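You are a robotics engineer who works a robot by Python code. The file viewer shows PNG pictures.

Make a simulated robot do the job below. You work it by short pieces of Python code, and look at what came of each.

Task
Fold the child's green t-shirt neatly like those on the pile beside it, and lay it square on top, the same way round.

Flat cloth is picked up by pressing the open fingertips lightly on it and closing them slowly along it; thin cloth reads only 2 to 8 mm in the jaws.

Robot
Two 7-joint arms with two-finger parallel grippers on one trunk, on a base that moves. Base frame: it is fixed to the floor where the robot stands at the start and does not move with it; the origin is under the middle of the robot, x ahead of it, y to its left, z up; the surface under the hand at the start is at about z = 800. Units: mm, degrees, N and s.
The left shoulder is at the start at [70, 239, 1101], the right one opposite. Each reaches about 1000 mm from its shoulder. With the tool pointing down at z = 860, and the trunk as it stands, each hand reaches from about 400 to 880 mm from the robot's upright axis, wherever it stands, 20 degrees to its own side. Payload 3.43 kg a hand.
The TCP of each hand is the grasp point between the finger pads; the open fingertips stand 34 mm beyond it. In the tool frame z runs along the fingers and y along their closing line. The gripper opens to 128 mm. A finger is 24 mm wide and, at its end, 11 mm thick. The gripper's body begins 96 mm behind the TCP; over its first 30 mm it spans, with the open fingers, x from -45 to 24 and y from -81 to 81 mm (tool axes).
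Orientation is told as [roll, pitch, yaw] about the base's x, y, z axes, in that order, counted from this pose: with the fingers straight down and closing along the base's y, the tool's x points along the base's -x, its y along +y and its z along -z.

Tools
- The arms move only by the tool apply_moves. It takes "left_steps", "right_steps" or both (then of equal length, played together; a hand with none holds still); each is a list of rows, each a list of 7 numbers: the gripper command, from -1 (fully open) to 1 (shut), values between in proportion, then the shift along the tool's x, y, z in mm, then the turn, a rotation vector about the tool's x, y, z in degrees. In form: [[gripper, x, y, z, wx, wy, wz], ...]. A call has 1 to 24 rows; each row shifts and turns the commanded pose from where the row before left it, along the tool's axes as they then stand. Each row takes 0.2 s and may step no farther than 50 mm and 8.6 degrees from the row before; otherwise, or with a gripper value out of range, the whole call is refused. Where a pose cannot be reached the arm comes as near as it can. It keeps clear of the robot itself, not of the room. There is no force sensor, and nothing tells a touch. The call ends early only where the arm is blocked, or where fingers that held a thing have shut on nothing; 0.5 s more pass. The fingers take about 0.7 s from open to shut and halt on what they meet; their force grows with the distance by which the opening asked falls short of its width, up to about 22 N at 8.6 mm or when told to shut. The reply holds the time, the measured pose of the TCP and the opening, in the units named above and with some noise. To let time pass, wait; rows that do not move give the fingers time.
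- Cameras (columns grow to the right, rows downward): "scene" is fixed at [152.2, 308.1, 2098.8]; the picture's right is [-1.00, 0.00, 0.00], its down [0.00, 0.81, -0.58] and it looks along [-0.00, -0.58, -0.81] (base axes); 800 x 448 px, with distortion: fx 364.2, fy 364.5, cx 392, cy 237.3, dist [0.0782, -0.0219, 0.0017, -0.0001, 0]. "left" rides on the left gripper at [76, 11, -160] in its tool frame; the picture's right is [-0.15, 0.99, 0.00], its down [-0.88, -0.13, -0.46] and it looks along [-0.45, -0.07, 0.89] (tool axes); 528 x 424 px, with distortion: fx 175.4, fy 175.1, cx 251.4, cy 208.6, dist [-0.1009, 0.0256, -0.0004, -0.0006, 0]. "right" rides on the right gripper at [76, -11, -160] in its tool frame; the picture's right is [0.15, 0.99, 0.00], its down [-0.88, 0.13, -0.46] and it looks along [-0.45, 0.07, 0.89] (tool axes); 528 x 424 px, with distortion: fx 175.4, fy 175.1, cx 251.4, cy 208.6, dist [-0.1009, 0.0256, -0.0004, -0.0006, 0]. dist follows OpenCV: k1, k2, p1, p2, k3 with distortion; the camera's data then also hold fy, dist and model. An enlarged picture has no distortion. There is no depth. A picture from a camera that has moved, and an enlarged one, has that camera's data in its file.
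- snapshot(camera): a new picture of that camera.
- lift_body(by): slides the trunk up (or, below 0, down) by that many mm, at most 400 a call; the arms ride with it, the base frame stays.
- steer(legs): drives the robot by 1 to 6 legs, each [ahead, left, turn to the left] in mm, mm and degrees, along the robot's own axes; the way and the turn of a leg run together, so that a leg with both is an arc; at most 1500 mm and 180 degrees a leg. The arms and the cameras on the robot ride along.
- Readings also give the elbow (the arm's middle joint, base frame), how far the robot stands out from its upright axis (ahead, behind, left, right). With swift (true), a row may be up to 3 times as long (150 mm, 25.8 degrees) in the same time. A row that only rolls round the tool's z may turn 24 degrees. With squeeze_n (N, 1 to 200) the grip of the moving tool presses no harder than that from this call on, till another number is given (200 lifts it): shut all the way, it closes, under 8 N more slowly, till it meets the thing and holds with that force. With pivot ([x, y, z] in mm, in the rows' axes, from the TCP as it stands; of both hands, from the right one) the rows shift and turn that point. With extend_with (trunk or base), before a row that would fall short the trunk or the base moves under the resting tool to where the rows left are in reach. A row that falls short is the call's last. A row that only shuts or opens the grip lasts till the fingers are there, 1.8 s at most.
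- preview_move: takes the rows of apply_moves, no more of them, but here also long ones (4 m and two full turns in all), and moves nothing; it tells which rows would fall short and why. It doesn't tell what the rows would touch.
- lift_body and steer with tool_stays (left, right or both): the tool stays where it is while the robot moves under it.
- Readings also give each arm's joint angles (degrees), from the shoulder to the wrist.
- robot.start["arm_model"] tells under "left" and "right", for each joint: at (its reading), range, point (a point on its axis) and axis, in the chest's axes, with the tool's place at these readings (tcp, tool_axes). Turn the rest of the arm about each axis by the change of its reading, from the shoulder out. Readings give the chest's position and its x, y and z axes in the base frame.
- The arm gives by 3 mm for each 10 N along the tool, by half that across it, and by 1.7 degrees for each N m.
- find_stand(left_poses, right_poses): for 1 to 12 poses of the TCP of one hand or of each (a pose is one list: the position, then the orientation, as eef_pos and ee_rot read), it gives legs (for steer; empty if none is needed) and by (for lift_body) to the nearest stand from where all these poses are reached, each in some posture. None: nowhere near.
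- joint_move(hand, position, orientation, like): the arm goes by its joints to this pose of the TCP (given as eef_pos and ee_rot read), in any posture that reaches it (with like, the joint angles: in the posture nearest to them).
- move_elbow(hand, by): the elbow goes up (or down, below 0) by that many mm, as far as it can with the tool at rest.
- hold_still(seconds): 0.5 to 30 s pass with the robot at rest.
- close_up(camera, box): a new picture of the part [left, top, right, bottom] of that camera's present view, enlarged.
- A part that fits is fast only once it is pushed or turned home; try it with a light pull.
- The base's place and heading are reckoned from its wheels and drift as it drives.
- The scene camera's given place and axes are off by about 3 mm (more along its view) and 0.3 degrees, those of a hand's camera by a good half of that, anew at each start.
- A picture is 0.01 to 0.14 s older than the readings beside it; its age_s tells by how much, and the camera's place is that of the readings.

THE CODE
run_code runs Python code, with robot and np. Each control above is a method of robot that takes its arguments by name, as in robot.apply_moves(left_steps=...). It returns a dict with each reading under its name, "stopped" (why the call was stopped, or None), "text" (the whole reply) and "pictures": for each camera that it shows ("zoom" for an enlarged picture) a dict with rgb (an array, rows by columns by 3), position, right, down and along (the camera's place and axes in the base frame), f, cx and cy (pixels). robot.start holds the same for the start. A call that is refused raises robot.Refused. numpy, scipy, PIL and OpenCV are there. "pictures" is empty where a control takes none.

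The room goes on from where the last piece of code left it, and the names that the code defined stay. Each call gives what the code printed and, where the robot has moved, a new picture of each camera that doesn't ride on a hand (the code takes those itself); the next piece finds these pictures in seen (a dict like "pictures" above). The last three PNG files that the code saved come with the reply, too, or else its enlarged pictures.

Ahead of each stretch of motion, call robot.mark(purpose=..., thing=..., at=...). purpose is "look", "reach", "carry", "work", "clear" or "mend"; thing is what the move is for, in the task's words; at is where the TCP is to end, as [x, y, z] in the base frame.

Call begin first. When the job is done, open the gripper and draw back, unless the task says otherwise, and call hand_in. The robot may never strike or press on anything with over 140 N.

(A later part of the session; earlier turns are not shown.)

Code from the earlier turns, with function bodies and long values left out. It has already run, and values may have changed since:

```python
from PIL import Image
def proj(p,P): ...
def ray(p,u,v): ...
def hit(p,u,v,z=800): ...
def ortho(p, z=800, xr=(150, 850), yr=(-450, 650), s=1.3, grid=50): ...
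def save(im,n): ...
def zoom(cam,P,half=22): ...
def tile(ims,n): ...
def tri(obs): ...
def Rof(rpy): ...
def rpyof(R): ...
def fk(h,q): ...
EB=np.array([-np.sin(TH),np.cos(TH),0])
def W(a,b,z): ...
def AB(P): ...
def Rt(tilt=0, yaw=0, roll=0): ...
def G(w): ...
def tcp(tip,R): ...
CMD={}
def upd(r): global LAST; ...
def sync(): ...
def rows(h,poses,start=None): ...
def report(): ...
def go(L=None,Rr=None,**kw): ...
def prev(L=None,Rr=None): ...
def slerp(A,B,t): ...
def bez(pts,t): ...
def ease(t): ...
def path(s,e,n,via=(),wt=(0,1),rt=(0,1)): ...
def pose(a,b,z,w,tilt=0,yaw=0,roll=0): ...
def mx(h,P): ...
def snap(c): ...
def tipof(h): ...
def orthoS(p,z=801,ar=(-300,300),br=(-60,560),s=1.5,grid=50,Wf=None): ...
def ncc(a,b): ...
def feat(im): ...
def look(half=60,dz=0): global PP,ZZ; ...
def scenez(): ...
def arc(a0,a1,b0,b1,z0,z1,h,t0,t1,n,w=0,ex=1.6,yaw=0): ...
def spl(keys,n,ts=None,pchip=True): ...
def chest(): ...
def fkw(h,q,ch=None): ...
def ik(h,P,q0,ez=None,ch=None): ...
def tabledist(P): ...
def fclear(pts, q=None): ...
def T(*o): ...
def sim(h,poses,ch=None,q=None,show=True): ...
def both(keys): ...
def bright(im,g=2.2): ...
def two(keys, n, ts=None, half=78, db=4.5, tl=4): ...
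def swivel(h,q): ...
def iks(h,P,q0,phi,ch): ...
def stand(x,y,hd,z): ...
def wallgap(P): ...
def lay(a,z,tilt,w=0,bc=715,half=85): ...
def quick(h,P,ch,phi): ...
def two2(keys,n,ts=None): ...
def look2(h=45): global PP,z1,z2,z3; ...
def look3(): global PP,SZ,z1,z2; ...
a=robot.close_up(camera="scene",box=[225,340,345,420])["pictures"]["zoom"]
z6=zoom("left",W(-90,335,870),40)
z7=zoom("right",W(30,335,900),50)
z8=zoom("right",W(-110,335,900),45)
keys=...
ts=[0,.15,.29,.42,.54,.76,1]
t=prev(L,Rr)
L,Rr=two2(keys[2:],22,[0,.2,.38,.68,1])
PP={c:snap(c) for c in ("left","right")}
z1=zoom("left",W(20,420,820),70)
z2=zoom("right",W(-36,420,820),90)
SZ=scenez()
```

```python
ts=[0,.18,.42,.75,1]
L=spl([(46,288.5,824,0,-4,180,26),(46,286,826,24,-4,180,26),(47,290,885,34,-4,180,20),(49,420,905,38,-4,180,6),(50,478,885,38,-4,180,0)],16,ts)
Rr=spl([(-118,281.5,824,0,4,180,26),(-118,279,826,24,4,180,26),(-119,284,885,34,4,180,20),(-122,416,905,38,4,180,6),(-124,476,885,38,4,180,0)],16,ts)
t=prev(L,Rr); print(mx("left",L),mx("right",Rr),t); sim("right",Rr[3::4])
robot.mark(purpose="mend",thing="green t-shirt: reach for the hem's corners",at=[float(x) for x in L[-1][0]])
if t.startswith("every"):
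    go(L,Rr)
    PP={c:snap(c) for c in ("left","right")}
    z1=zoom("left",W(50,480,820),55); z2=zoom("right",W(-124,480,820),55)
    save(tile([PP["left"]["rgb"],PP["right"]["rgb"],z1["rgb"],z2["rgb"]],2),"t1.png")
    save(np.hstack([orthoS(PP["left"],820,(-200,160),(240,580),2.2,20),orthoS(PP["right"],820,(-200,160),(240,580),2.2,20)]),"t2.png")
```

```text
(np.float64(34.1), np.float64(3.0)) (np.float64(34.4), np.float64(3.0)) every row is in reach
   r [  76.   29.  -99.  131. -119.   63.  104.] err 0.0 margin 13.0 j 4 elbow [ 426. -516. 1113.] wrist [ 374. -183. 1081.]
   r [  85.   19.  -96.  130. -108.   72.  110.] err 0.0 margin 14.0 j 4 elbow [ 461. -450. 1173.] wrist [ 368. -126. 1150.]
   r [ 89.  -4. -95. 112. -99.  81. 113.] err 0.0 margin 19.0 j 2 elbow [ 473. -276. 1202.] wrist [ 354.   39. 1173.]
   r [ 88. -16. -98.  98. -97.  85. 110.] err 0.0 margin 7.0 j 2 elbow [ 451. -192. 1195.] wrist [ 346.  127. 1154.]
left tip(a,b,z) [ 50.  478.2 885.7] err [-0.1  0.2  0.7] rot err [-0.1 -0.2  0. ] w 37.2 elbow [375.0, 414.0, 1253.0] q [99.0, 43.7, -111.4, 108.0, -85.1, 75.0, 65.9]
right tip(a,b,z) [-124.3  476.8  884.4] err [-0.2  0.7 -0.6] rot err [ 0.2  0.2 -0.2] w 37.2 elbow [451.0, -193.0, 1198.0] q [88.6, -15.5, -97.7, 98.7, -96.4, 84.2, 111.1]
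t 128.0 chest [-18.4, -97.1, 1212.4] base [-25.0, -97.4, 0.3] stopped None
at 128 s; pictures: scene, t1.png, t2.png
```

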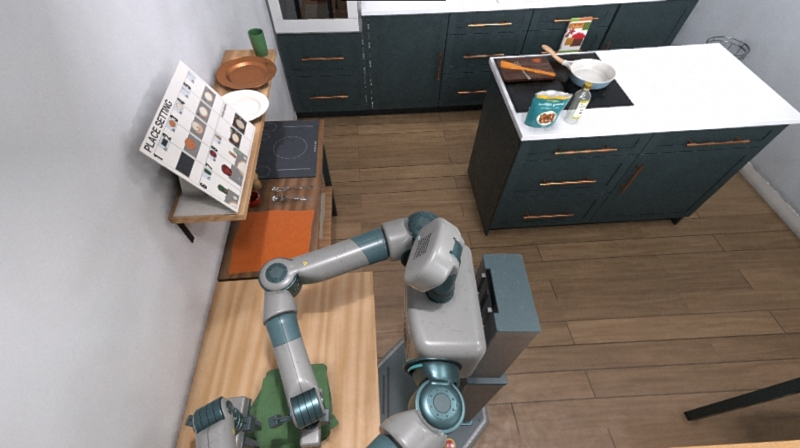

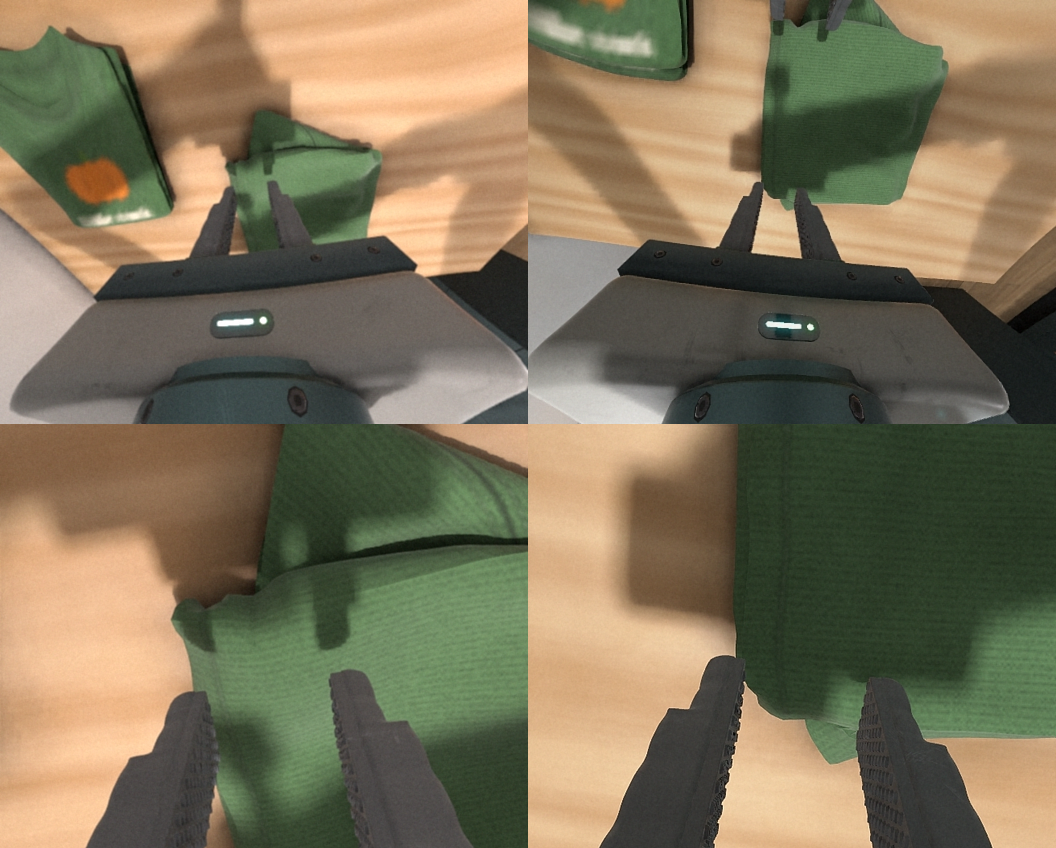

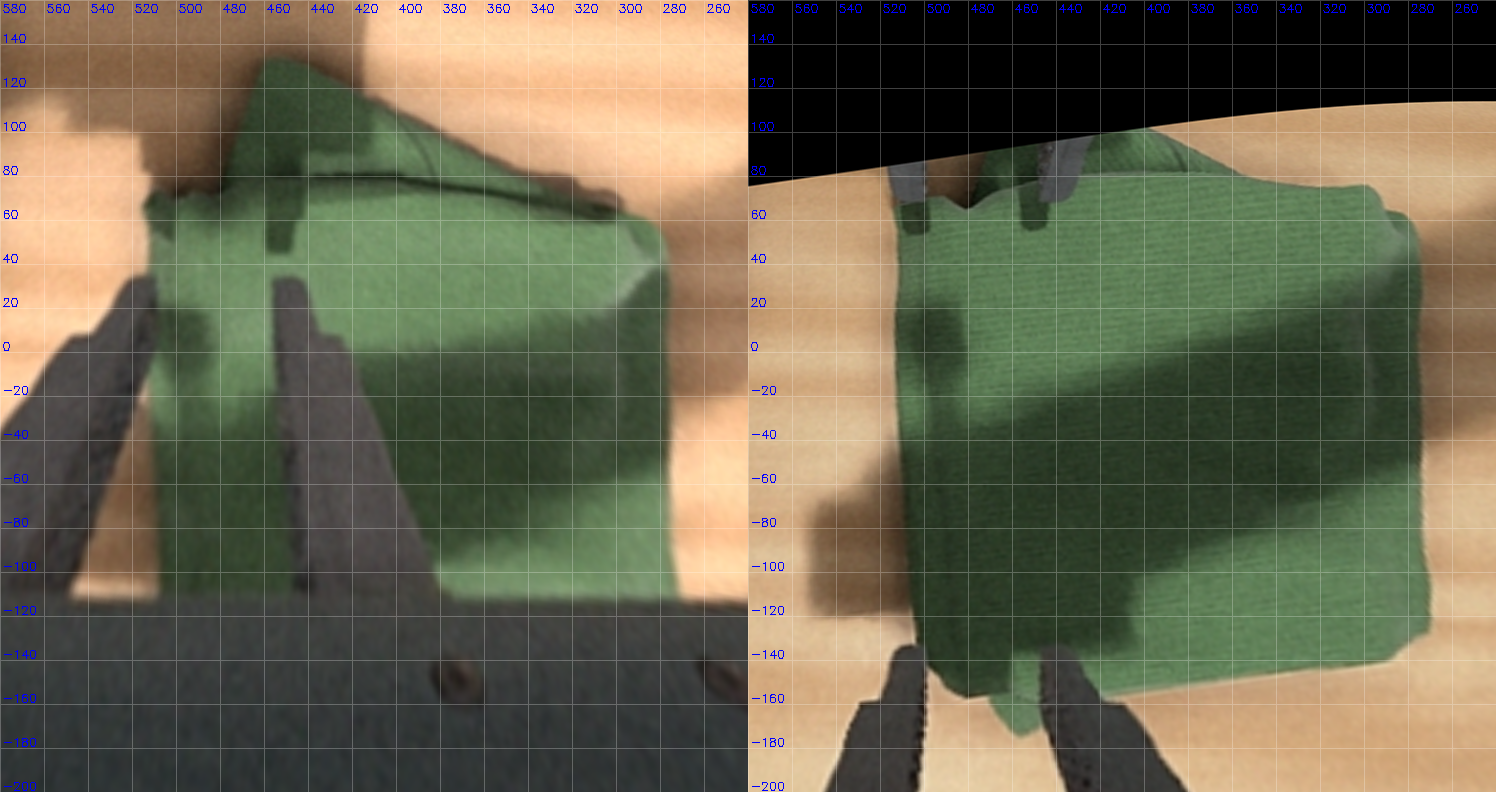

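```python
def scoop(a,b_in,z_in,w,tl,ro,yaw=180):
    # b_in,z_in: where the inner (-b) pad edge stays
    R=Rt(tl,yaw,ro); y=R[:,1]*np.sign(R[:,1]@EB)
    return (tcp(W(a,b_in,z_in)+y*w/2,R),R,w)
Ls=[scoop(50,472,807.5,w,-4,-8) for w in (44,4)]; Rs=[scoop(-128,464,807.5,w,4,-8) for w in (44,4)]
Lo,Ro_=two([(-39,470,808,0,-8),(-39,400,905,0,-2),(-39,285,985,0,4),(-39,180,905,0,8),(-39,92,826,0,10),(-39,20,815,30,0)],5,half=89,db=4)
print(prev(Ls+Lo,Rs+Ro_)); sim("right",Rs+Ro_); sim("left",Ls+Lo)
```

```text
every row is in reach
   r [  83.  -23. -106.   87.  -98.   85.  107.] err 0.0 margin 0.0 j 2 elbow [ 427. -142. 1154.] wrist [ 339.  174. 1071.]
   r [  83.  -20. -106.   91.  -98.   85.  109.] err 0.0 margin 3.0 j 2 elbow [ 436. -160. 1158.] wrist [ 340.  154. 1074.]
   r [ 91.  -6. -97. 111. -94.  86. 113.] err 0.0 margin 17.0 j 2 elbow [ 470. -256. 1218.] wrist [ 347.   56. 1174.]
   r [ 97.  14. -89. 129. -89.  86. 111.] err 0.0 margin 15.0 j 4 elbow [ 469. -406. 1262.] wrist [ 357.  -87. 1254.]
   r [  88.   33.  -96.  138. -102.   80.  102.] err 0.0 margin 6.0 j 4 elbow [ 424. -543. 1195.] wrist [ 366. -210. 1172.]
   r [  80.   49. -103.  138. -113.   71.   88.] err 0.0 margin 6.0 j 4 elbow [ 346. -639. 1153.] wrist [ 373. -307. 1091.]
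   r [  82.   53. -106.  137. -115.   78.   84.] err 0.0 margin 7.0 j 4 elbow [ 328. -658. 1164.] wrist [ 374. -332. 1084.]
   l [  90.   48. -112.  104.  -88.   64.   57.] err 0.0 margin 35.0 j 3 elbow [ 357.  441. 1198.] wrist [ 554.  197. 1071.]
   l [  90.   46. -112.  104.  -88.   64.   60.] err 0.0 margin 35.0 j 3 elbow [ 367.  430. 1198.] wrist [ 555.  177. 1074.]
   l [  99.   36. -109.  106.  -82.   74.   71.] err 0.0 margin 38.0 j 3 elbow [ 410.  369. 1261.] wrist [ 562.   79. 1174.]
   l [ 105.   18. -106.   96.  -73.   83.   78.] err 0.0 margin 32.0 j 6 elbow [ 452.  247. 1314.] wrist [ 572.  -64. 1254.]
   l [  98.    1. -109.   81.  -76.   82.   80.] err 0.0 margin 24.0 j 2 elbow [ 473.  121. 1262.] wrist [ 580. -187. 1172.]
   l [  89.  -14. -112.   59.  -78.   82.   76.] err 0.0 margin 9.0 j 2 elbow [ 455.   10. 1194.] wrist [ 587. -284. 1091.]
   l [  86.  -18. -109.   52.  -78.   75.   72.] err 0.0 margin 5.0 j 2 elbow [ 444.  -17. 1173.] wrist [ 589. -309. 1084.]
at 128 s; pictures: scene
```

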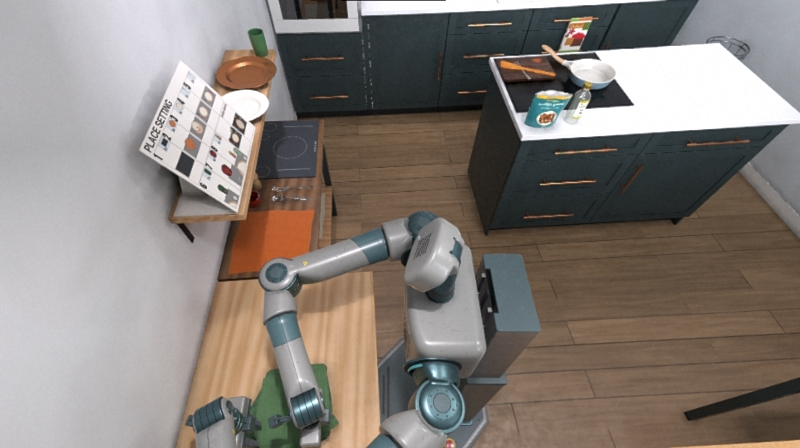

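```python
eL=scoop(50,473,807,44,-2,-9.5); eR=scoop(-127,464,807,44,-2,-9.5)
ws=[39,34,29,24,19,14,9,0,0]
L=path(CMD["left"],eL,7,via=[eL[0]+[0,0,35]],rt=(0,.7),wt=(0,.5)); Rr=path(CMD["right"],eR,7,via=[eR[0]+[0,0,35]],rt=(0,.7),wt=(0,.5))
def closing(a,b,z,tl,ro,ws,wend=7,**k):
    out=[]
    for w in ws:
        P=scoop(a,b,z,max(w,wend),tl,ro,**k); out.append((P[0],P[1],w))
    return out
L2=closing(50,473,807,-2,-9.5,ws); R2=closing(-127,464,807,-2,-9.5,ws)
t=prev(L+L2,Rr+R2); print(t); sim("right",Rr[-1:])
robot.mark(purpose="mend",thing="green t-shirt: pinch the hem's corners",at=[float(x) for x in eL[0]])
if t.startswith("every"):
    go(L,Rr); look2(); a=np.array(Image.open("t1.png")); save(a,"t2.png")
    if not LAST["stopped"]: go(L2,R2); look2()
```

```text
every row is in reach
   r [  81.  -22. -104.   81.  -93.   87.  101.] err 0.0 margin 1.0 j 2 elbow [ 425. -142. 1143.] wrist [ 368.  183. 1070.]
left tip(a,b,z) [ 50.3 494.  807.1] err [ 0.3 -0.7  3.7] rot err [-0.1  0.   0.2] w 44.1 elbow [345.0, 449.0, 1200.0] q [89.7, 49.9, -111.7, 106.3, -89.7, 61.6, 58.7]
right tip(a,b,z) [-127.7  485.5  805.6] err [-0.7 -0.2  2.2] rot err [-0.1 -0.1  0.1] w 44.5 elbow [424.0, -143.0, 1149.0] q [81.6, -22.8, -104.7, 81.7, -92.5, 86.6, 101.8]
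t 129.8 chest [-19.4, -97.1, 1213.3] base [-25.0, -97.5, 0.3] stopped None
left tip(a,b,z) [ 50.3 476.6 808.6] err [0.1 0.2 2.2] rot err [-0.1 -0.3  0.2] w 6.8 elbow [356.0, 438.0, 1204.0] q [90.5, 47.9, -112.7, 106.7, -90.1, 60.8, 61.3]
right tip(a,b,z) [-128.   468.3  807.9] err [-1.   0.9  1.5] rot err [-0.1  0.1  0. ] w 4.6 elbow [432.0, -159.0, 1152.0] q [82.1, -20.5, -104.6, 85.2, -92.5, 86.5, 102.9]
t 132.5 chest [-19.4, -96.9, 1213.5] base [-25.0, -97.5, 0.3] stopped None
at 133 s; pictures: scene, t2.png, t1.png
```

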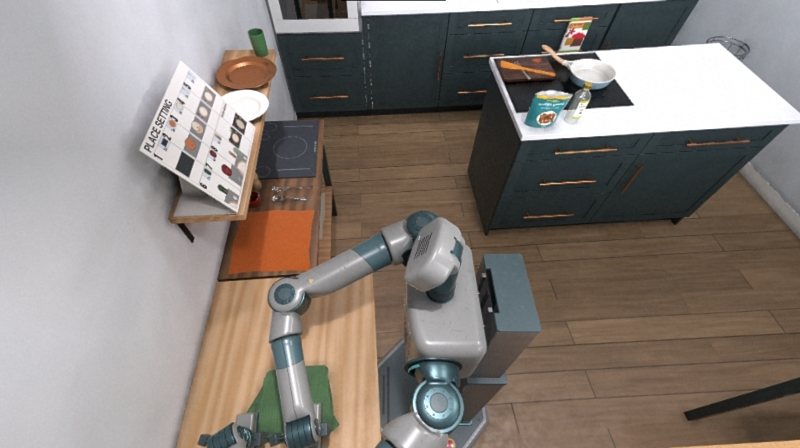

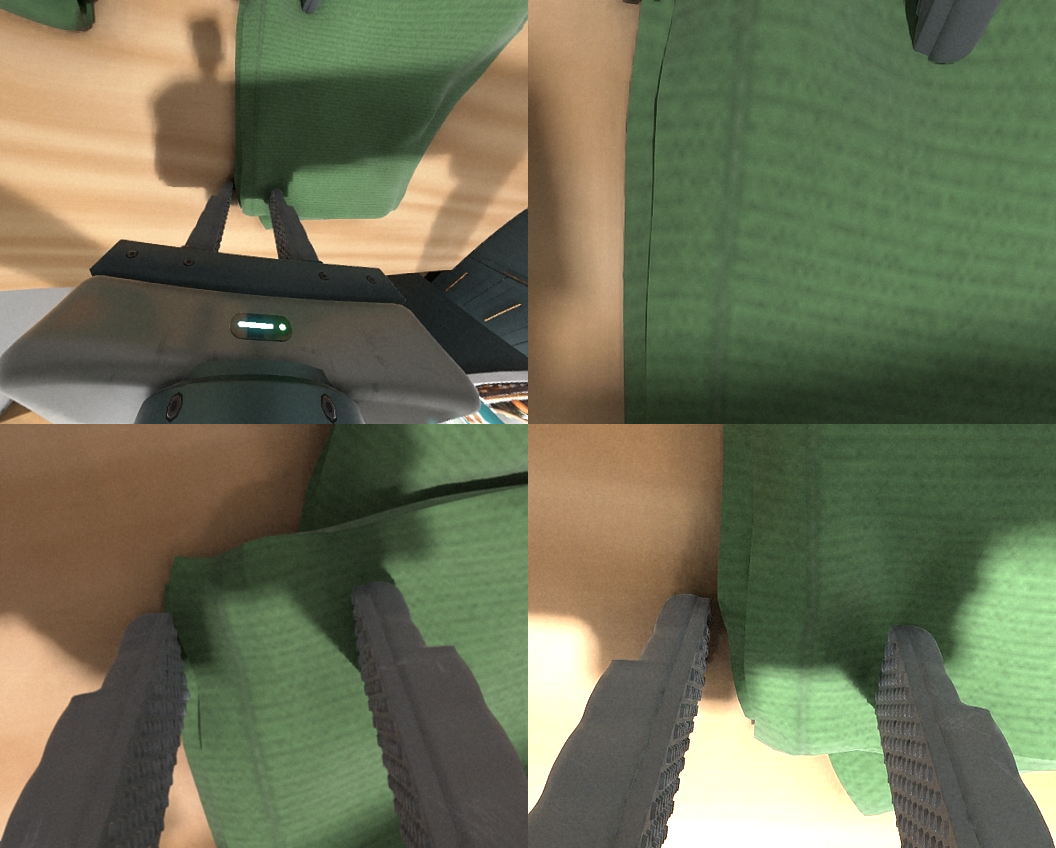

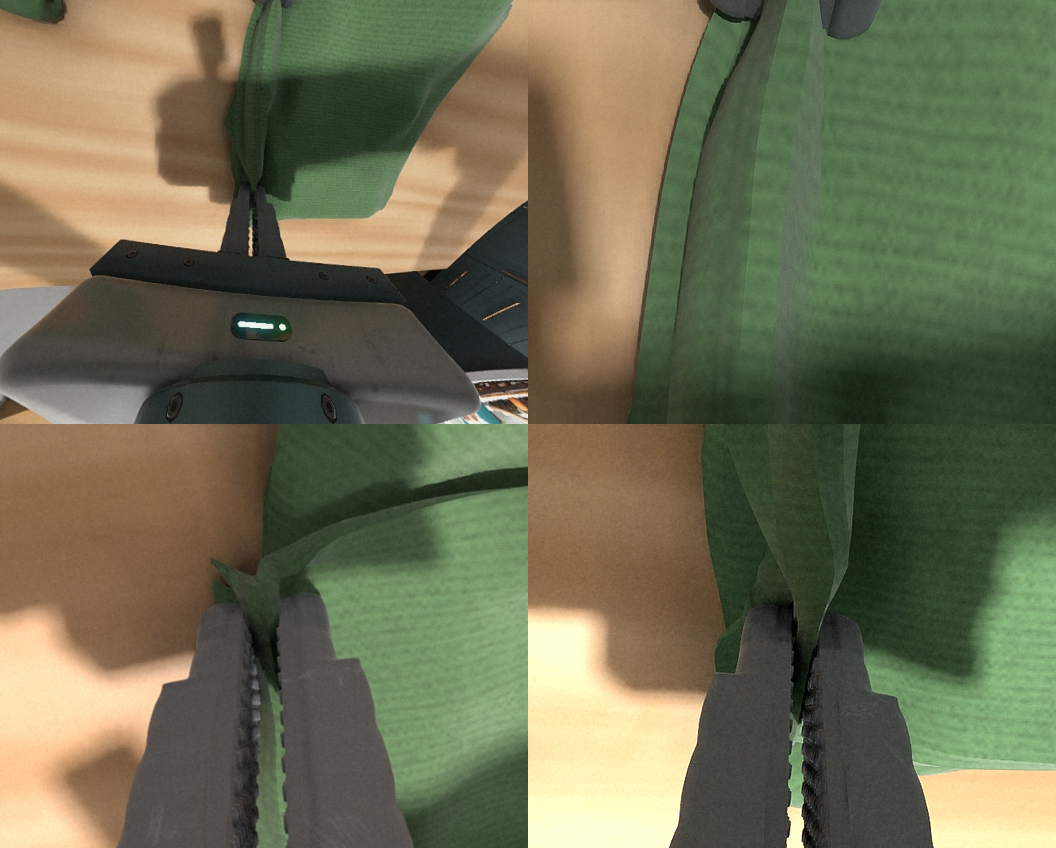

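```python
ts=[0,.22,.48,.74,1]
L=spl([(50,476.5,808,0,-2,180,-9.5),(50,405,905,0,-3,180,-3),(50,285,985,0,-3,180,4),(52,182,908,0,-3,180,10),(54,96,826,0,-3,180,14)],24,ts)
Rr=spl([(-127,467.5,808,0,-2,180,-9.5),(-127,397,905,0,1,180,-3),(-127,278,985,0,3,180,4),(-125,176,908,0,3,180,10),(-123,90,826,0,3,180,14)],24,ts)
t=prev(L,Rr); print(mx("left",L),mx("right",Rr),t)
robot.mark(purpose="mend",thing="green t-shirt: turn the hem half back",at=[float(x) for x in L[-1][0]])
def look4(P=None,br=(0,560)):
    global PP,SZ
    PP={c:snap(c) for c in ("left","right")}
    z1=zoom("left",tipof("left"),60); z2=zoom("right",(tipof("right")+tipof("left"))/2,110)
    save(tile([PP["left"]["rgb"],PP["right"]["rgb"],z1["rgb"],z2["rgb"]],2),"t1.png")
    SZ=scenez(); save(SZ["rgb"],"t2.png"); save(np.hstack([orthoS(SZ,808,(-220,200),br,1.4),orthoS(PP["right"],808,(-220,200),br,1.4)]),"t3.png")
if t.startswith("every"): go(L,Rr); look4()
```

```text
(np.float64(26.6), np.float64(1.3)) (np.float64(26.5), np.float64(1.4)) every row is in reach
left tip(a,b,z) [ 53.5  95.1 826.2] err [-0.4 -1.   0.2] rot err [-0.  -0.   0.2] w 6.5 elbow [449.0, -9.0, 1197.0] q [89.6, -16.4, -113.4, 56.8, -78.0, 84.5, 75.8]
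right tip(a,b,z) [-123.2   89.9  825.6] err [-0.  -0.2 -0.4] rot err [0.1 0.2 0.1] w 4.6 elbow [332.0, -652.0, 1140.0] q [76.6, 51.2, -98.5, 136.3, -111.1, 69.0, 83.5]
t 138.8 chest [-18.4, -101.8, 1212.7] base [-25.0, -97.4, 0.3] stopped None
at 140 s; pictures: scene, t1.png, t2.png, t3.png
```

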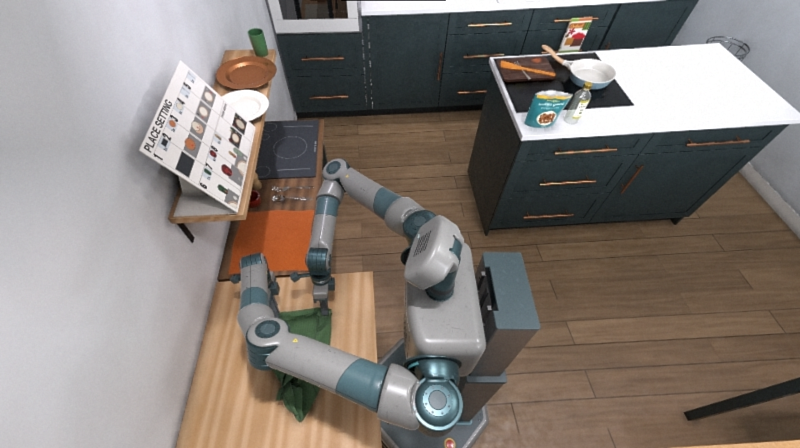

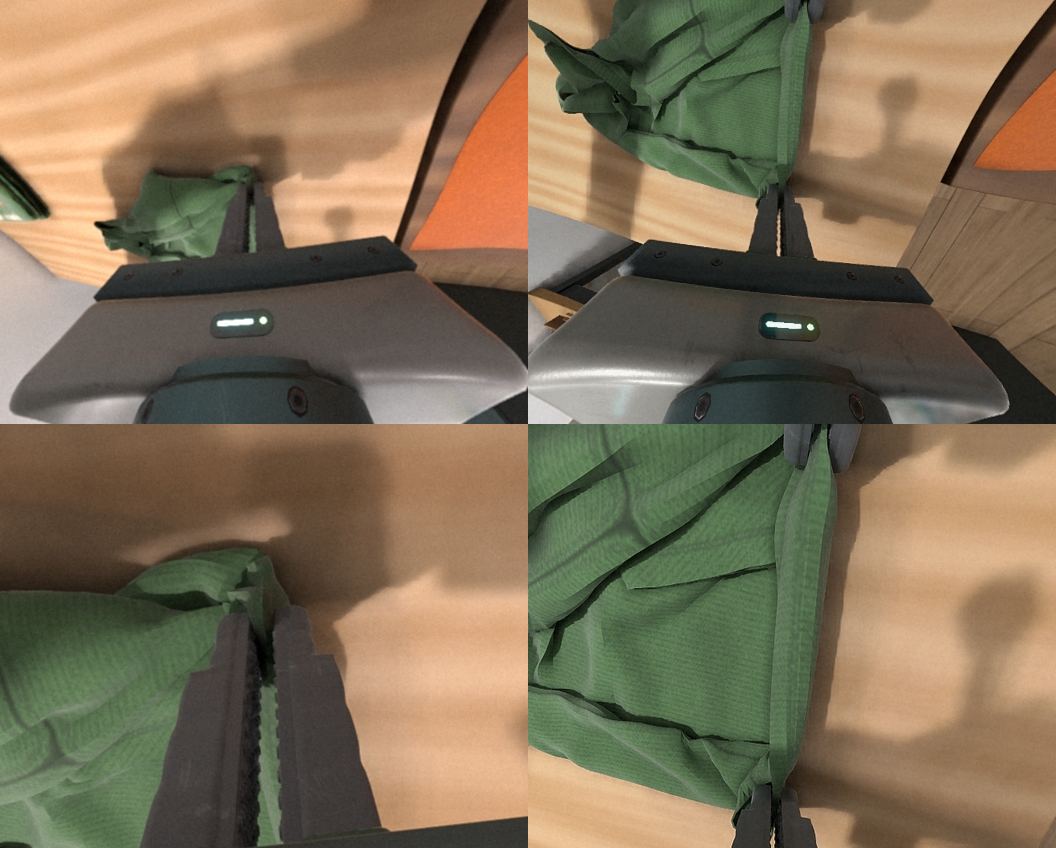

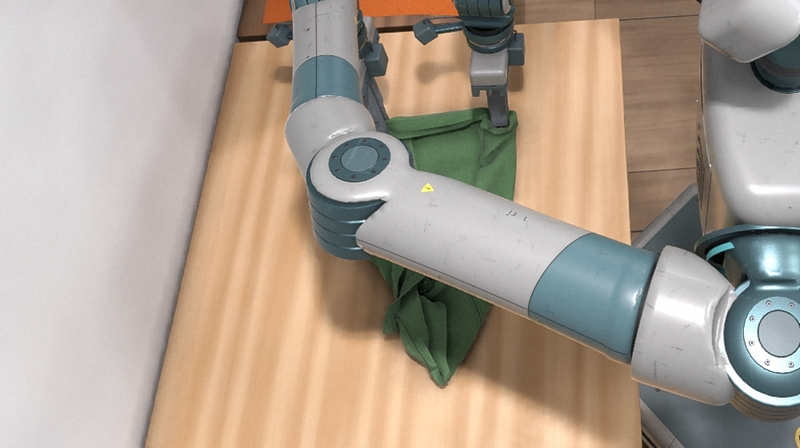

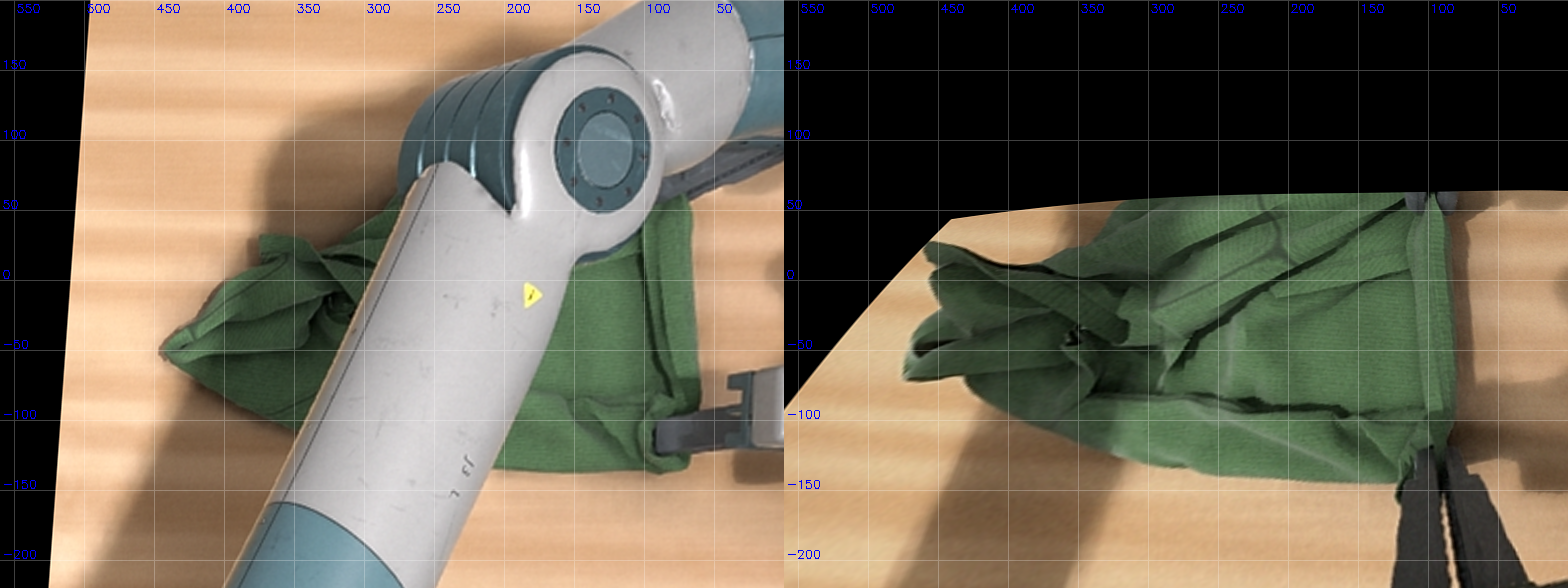

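```python
z1=zoom("left",W(0,250,815),75); z2=zoom("right",W(-20,380,815),65); z3=zoom("right",W(20,200,815),75); z4=zoom("right",tipof("left"),40)
save(tile([z1["rgb"],bright(z2["rgb"],1.4),z3["rgb"],z4["rgb"]],2),"t1.png")
a=robot.close_up(camera="scene",box=[255,355,345,430])["pictures"]["zoom"]; save(bright(a["rgb"],1.3),"t2.png")
```

```text
at 140 s; pictures: t1.png, t2.png
```

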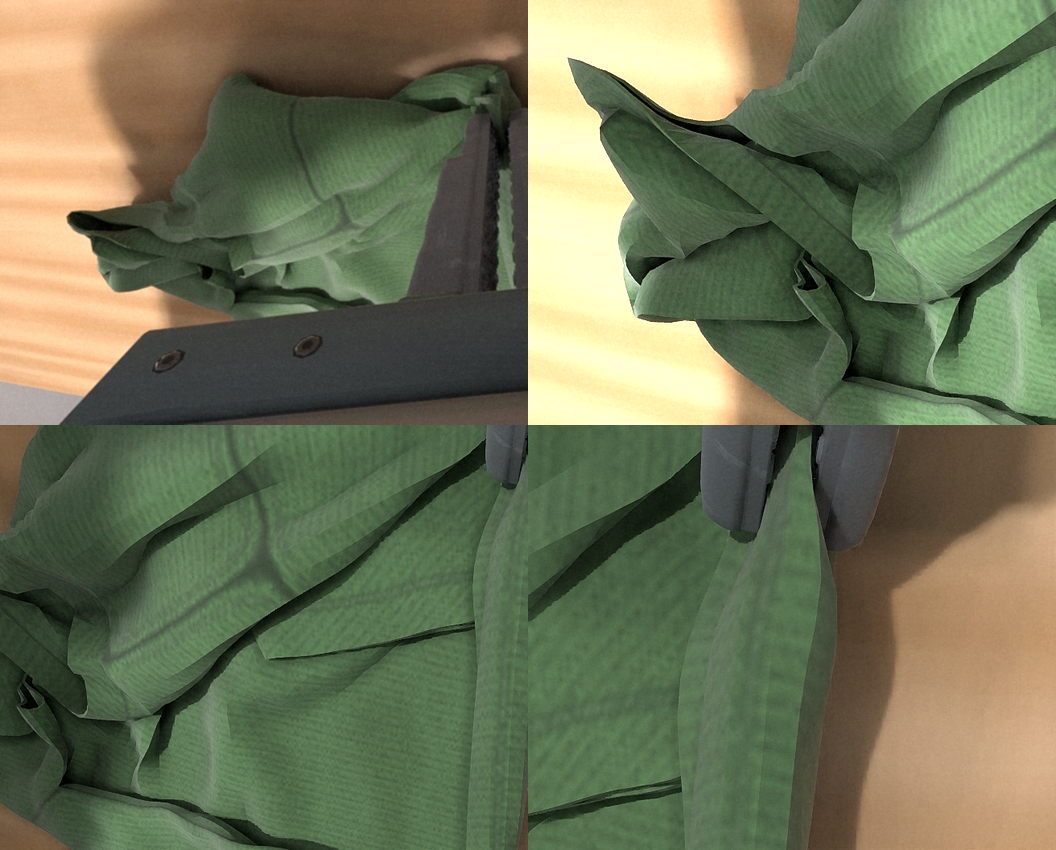

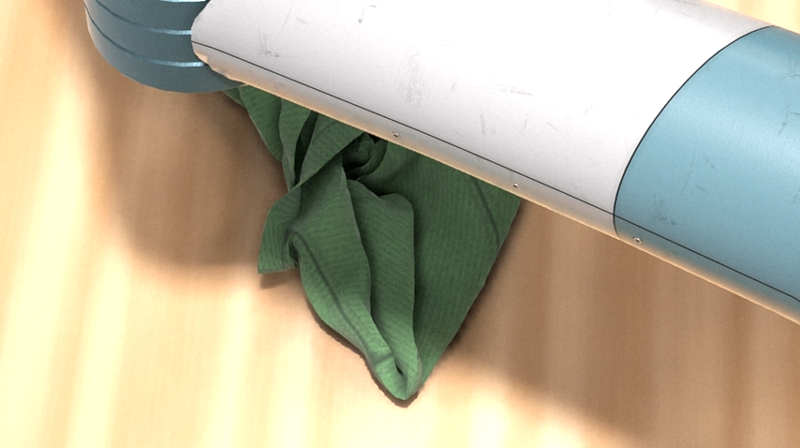

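```python
L=spl([(54,96,826,0,-3,180,14),(54,94,828,30,-3,180,14),(58,96,890,34,-5,180,10),(50,190,925,34,-6,180,0)],11,[0,.25,.6,1])
robot.mark(purpose="mend",thing="green t-shirt: free the caught sleeve",at=[float(x) for x in L[-1][0]])
go(L,None)
PP={c:snap(c) for c in ("left","right")}
z1=zoom("left",W(20,200,815),75); z2=zoom("right",W(20,180,815),90)
save(tile([PP["left"]["rgb"],PP["right"]["rgb"],z1["rgb"],z2["rgb"]],2),"t1.png")
SZ=scenez(); save(SZ["rgb"],"t2.png"); save(np.hstack([orthoS(PP["left"],815,(-200,160),(20,480),1.7,20),orthoS(PP["right"],815,(-200,160),(20,480),1.7,20)]),"t3.png")
```

```text
left tip(a,b,z) [ 49.  189.3 925.2] err [-0.9 -0.8  0.2] rot err [ 0.1  0.1 -0. ] w 33.4 elbow [472.0, 170.0, 1266.0] q [98.2, 8.1, -104.6, 86.5, -75.0, 78.3, 79.0]
right tip(a,b,z) [-123.2   90.   825.5] err [-0.  -0.1 -0.5] rot err [0.1 0.2 0.1] w 4.6 elbow [331.0, -652.9, 1140.0] q [76.5, 51.3, -98.5, 136.3, -111.1, 68.9, 83.4]
t 143.6 chest [-18.4, -101.1, 1212.7] base [-25.0, -97.4, 0.3] stopped None
at 144 s; pictures: scene, t1.png, t2.png, t3.png
```

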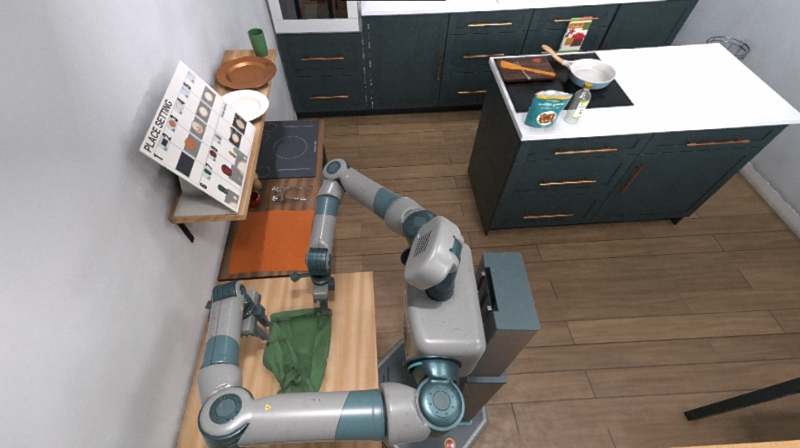

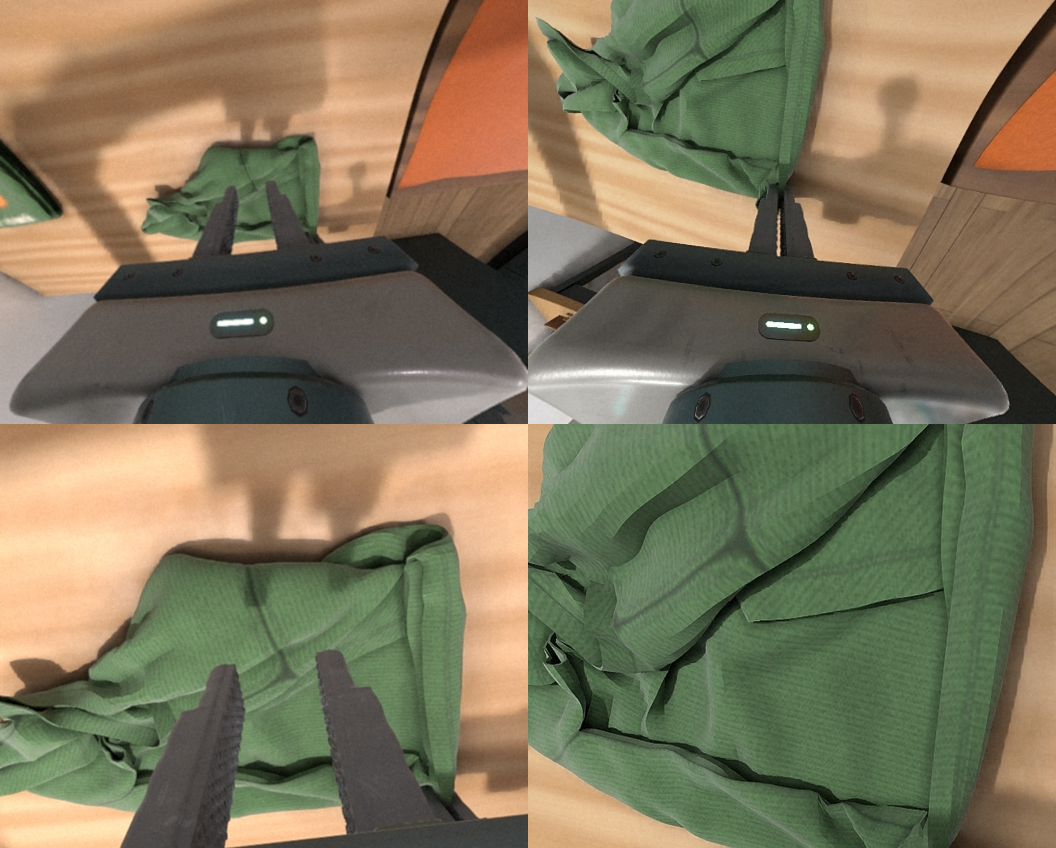

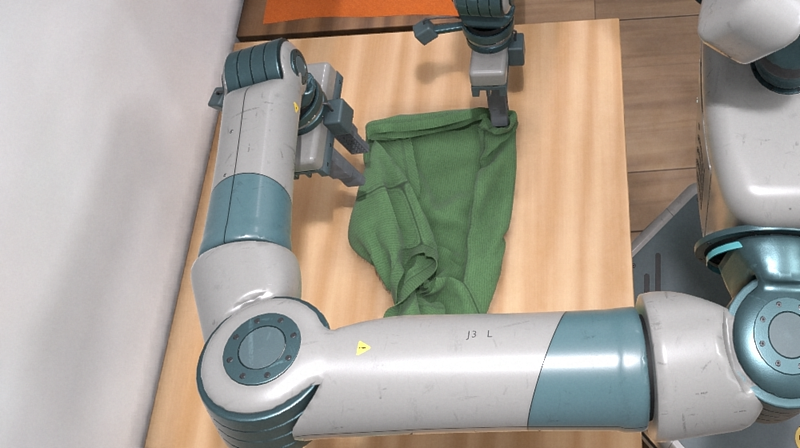

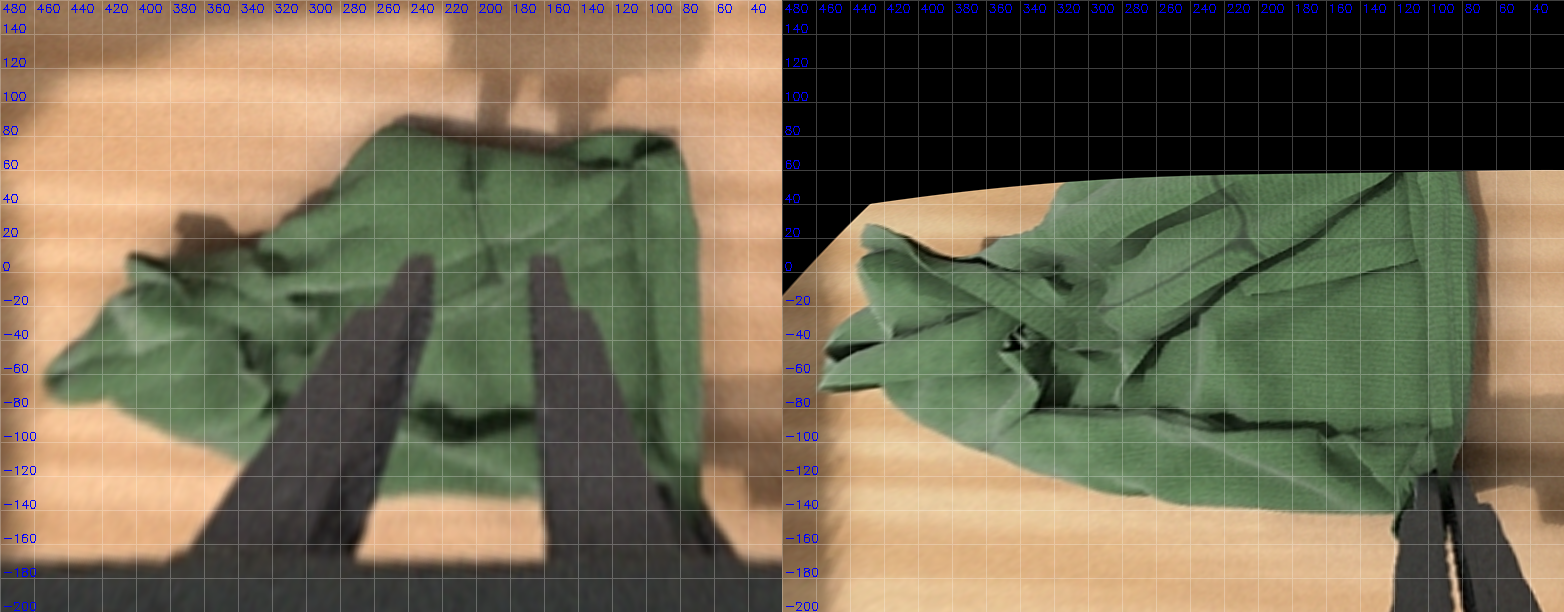

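```python
print("junction",T((z1,287,677-424),(z2,740-528,548-424)))
print("seam end",T((z1,293,690-424),(z2,762-528,572-424)))
print("seam far end",T((z1,250,567-424),(SZ,357,193)))
z5=robot.close_up(camera="scene",box=[262,318,332,398])["pictures"]["zoom"]; save(z5["rgb"],"t2.png")
z6=zoom("left",W(0,215,820),32); z7=zoom("right",W(0,215,820),45)
save(np.hstack([z6["rgb"],z7["rgb"]]),"t1.png")
```

```text
junction (array([  6.5, 189.2, 840.7]), [0.44, 0.44])
seam end (array([ -1.9, 184. , 838.7]), [3.17, 3.17])
seam far end (array([ 78.8, 197.8, 846.7]), [2.25, 2.25])
at 144 s; pictures: t2.png, t1.png
```

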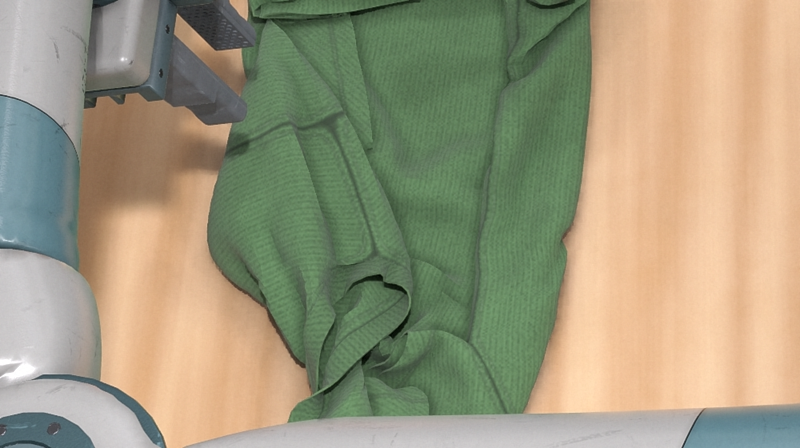

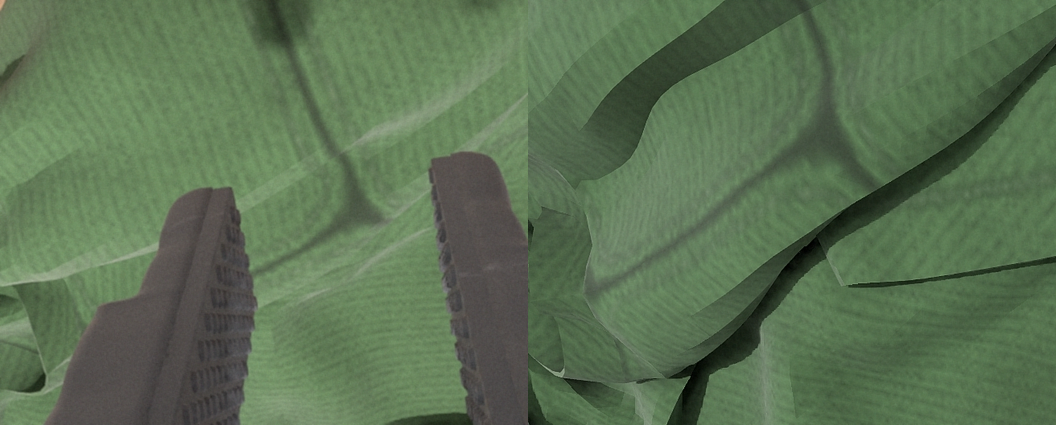

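```python
L=spl([(50,190,925,34,-6,180,0),(22,192,890,42,-3,130,0),(8,193,860,44,0,109,0),(8,193,821,44,0,108,0)],13,[0,.42,.7,1])
L+=[pose(8,193,821,w,0,108,0) for w in (36,28,20,12,0,0)]
t=prev(L,None); print(mx("left",L),t)
robot.mark(purpose="mend",thing="green t-shirt: pinch the far shoulder",at=[float(x) for x in L[-1][0]])
if t.startswith("every"):
    go(L,None,swift=True)
    go(path(CMD["left"],pose(20,225,885,0,0,112,0),5),None)
    PP={c:snap(c) for c in ("left","right")}
    z1=zoom("left",tipof("left")-[0,0,20],70); z2=zoom("right",W(0,230,840),80)
    save(tile([PP["left"]["rgb"],PP["right"]["rgb"],z1["rgb"],z2["rgb"]],2),"t1.png")
    SZ=scenez(); save(SZ["rgb"],"t2.png")
```

```text
(np.float64(10.7), np.float64(10.8)) every row is in reach
left tip(a,b,z) [  7.4 192.8 821.4] err [-0.4 -0.4  0.4] rot err [0.2 0.2 0. ] w 4.6 elbow [474.0, 173.0, 1201.0] q [89.8, 8.5, -108.5, 97.2, -92.7, 71.8, 21.1]
right tip(a,b,z) [-123.2   90.   825.6] err [-0.  -0.1 -0.4] rot err [0.1 0.2 0.1] w 4.6 elbow [331.0, -652.9, 1140.0] q [76.5, 51.3, -98.5, 136.3, -111.1, 68.9, 83.4]
t 148.9 chest [-18.6, -100.9, 1213.0] base [-25.0, -97.4, 0.3] stopped None
left tip(a,b,z) [ 19.5 224.8 885. ] err [-0.4 -0.3  0. ] rot err [ 0.1  0.2 -0.2] w 4.6 elbow [469.0, 211.0, 1242.0] q [95.0, 13.7, -105.2, 101.1, -87.9, 75.4, 22.2]
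right tip(a,b,z) [-123.2   90.   825.6] err [-0.  -0.1 -0.4] rot err [0.1 0.2 0.1] w 4.6 elbow [331.0, -652.9, 1140.0] q [76.5, 51.3, -98.5, 136.3, -111.1, 68.9, 83.4]
t 150.5 chest [-18.5, -100.7, 1213.0] base [-25.0, -97.4, 0.3] stopped None
at 151 s; pictures: scene, t1.png, t2.png
```

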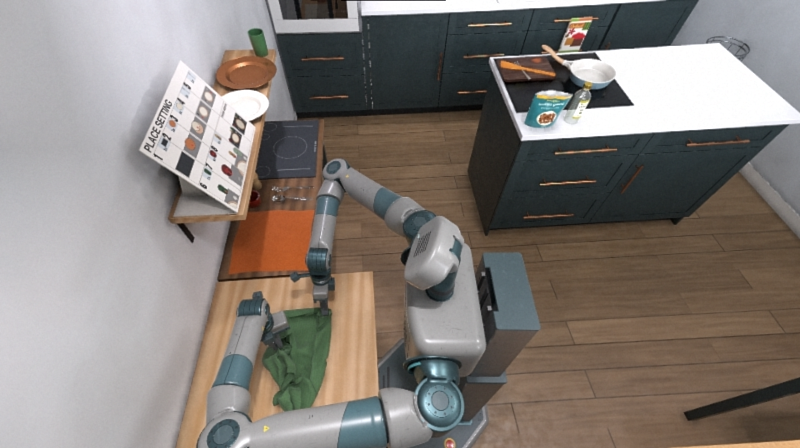

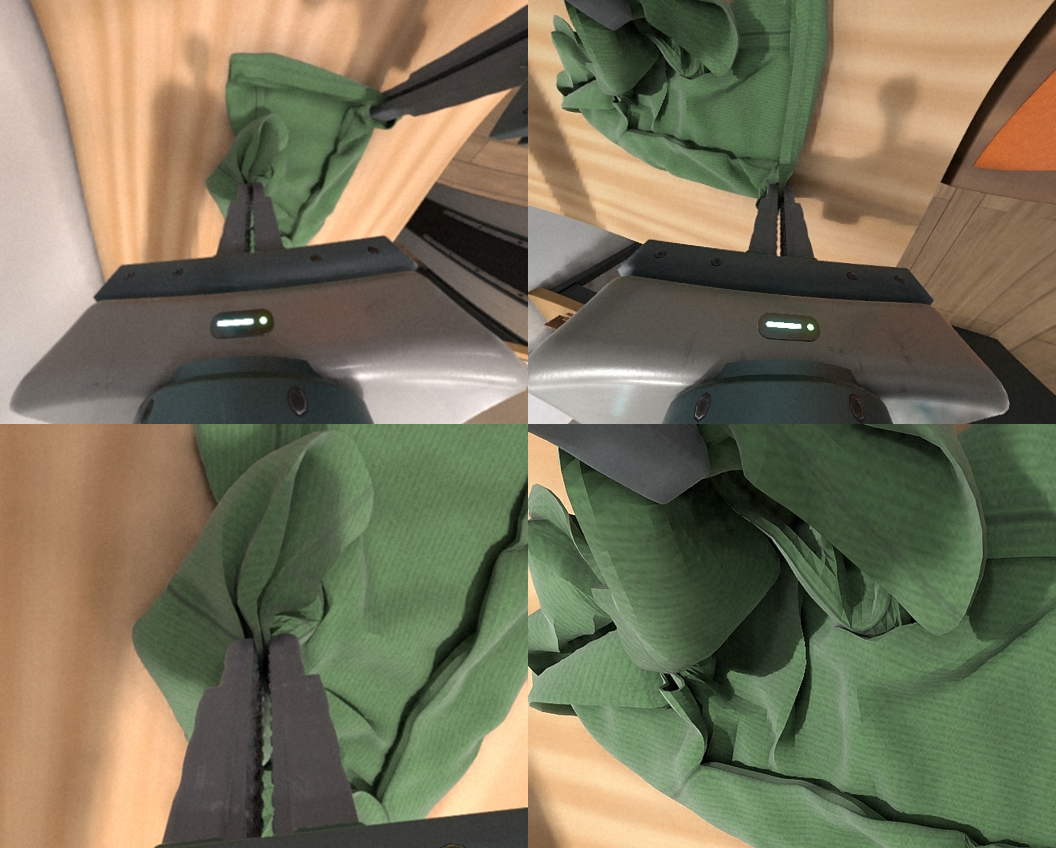

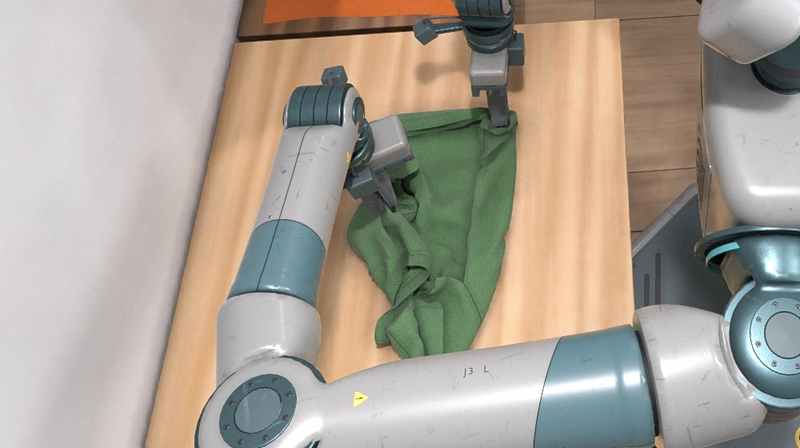

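```python
L=spl([(20,225,885,0,0,112,0),(72,335,965,0,0,128,0),(112,432,920,0,0,144,0),(120,470,850,0,0,150,0)],17,[0,.4,.75,1])
t=prev(L,None); print(mx("left",L),t); sim("left",L[4::4])
robot.mark(purpose="mend",thing="green t-shirt: spread the far shoulder",at=[float(x) for x in L[-1][0]])
def look5(ar=(-260,280),br=(0,560)):
    global PP,SZ,z1,z2
    PP={c:snap(c) for c in ("left","right")}
    z1=zoom("left",tipof("left")-[0,0,20],90); z2=zoom("right",W(-20,330,815),90)
    save(tile([PP["left"]["rgb"],PP["right"]["rgb"],z1["rgb"],z2["rgb"]],2),"t1.png")
    SZ=scenez(); save(SZ["rgb"],"t2.png"); save(orthoS(SZ,808,ar,br,1.7),"t3.png")
if t.startswith("every"): go(L,None); look5()
```

```text
(np.float64(27.5), np.float64(3.0)) every row is in reach
   l [ 101.   24. -103.  101.  -82.   80.   23.] err 0.0 margin 35.0 j 6 elbow [ 445.  285. 1283.] wrist [ 559.  -29. 1229.]
   l [ 101.   31. -104.  100.  -82.   80.   25.] err 0.0 margin 35.0 j 6 elbow [ 425.  334. 1280.] wrist [ 585.   41. 1227.]
   l [  98.   36. -107.   97.  -85.   78.   28.] err 0.0 margin 37.0 j 6 elbow [ 407.  370. 1257.] wrist [ 604.  104. 1187.]
   l [  93.   39. -109.   95.  -89.   72.   29.] err 0.0 margin 38.0 j 3 elbow [ 400.  385. 1221.] wrist [ 609.  139. 1120.]
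left tip(a,b,z) [119.  470.7 850.1] err [-1.   0.6  0.1] rot err [ 0.1 -0.   0.1] w 4.6 elbow [397.0, 388.0, 1223.0] q [93.5, 39.3, -109.5, 96.1, -89.3, 72.5, 30.2]
right tip(a,b,z) [-122.6   91.7  825.9] err [ 0.4  1.5 -0.1] rot err [0.3 0.  0.2] w 4.6 elbow [332.0, -653.0, 1143.0] q [77.4, 51.3, -99.5, 136.3, -111.1, 68.1, 83.5]
t 155.3 chest [-18.6, -99.6, 1212.3] base [-25.0, -97.4, 0.3] stopped None
at 156 s; pictures: scene, t1.png, t2.png, t3.png
```

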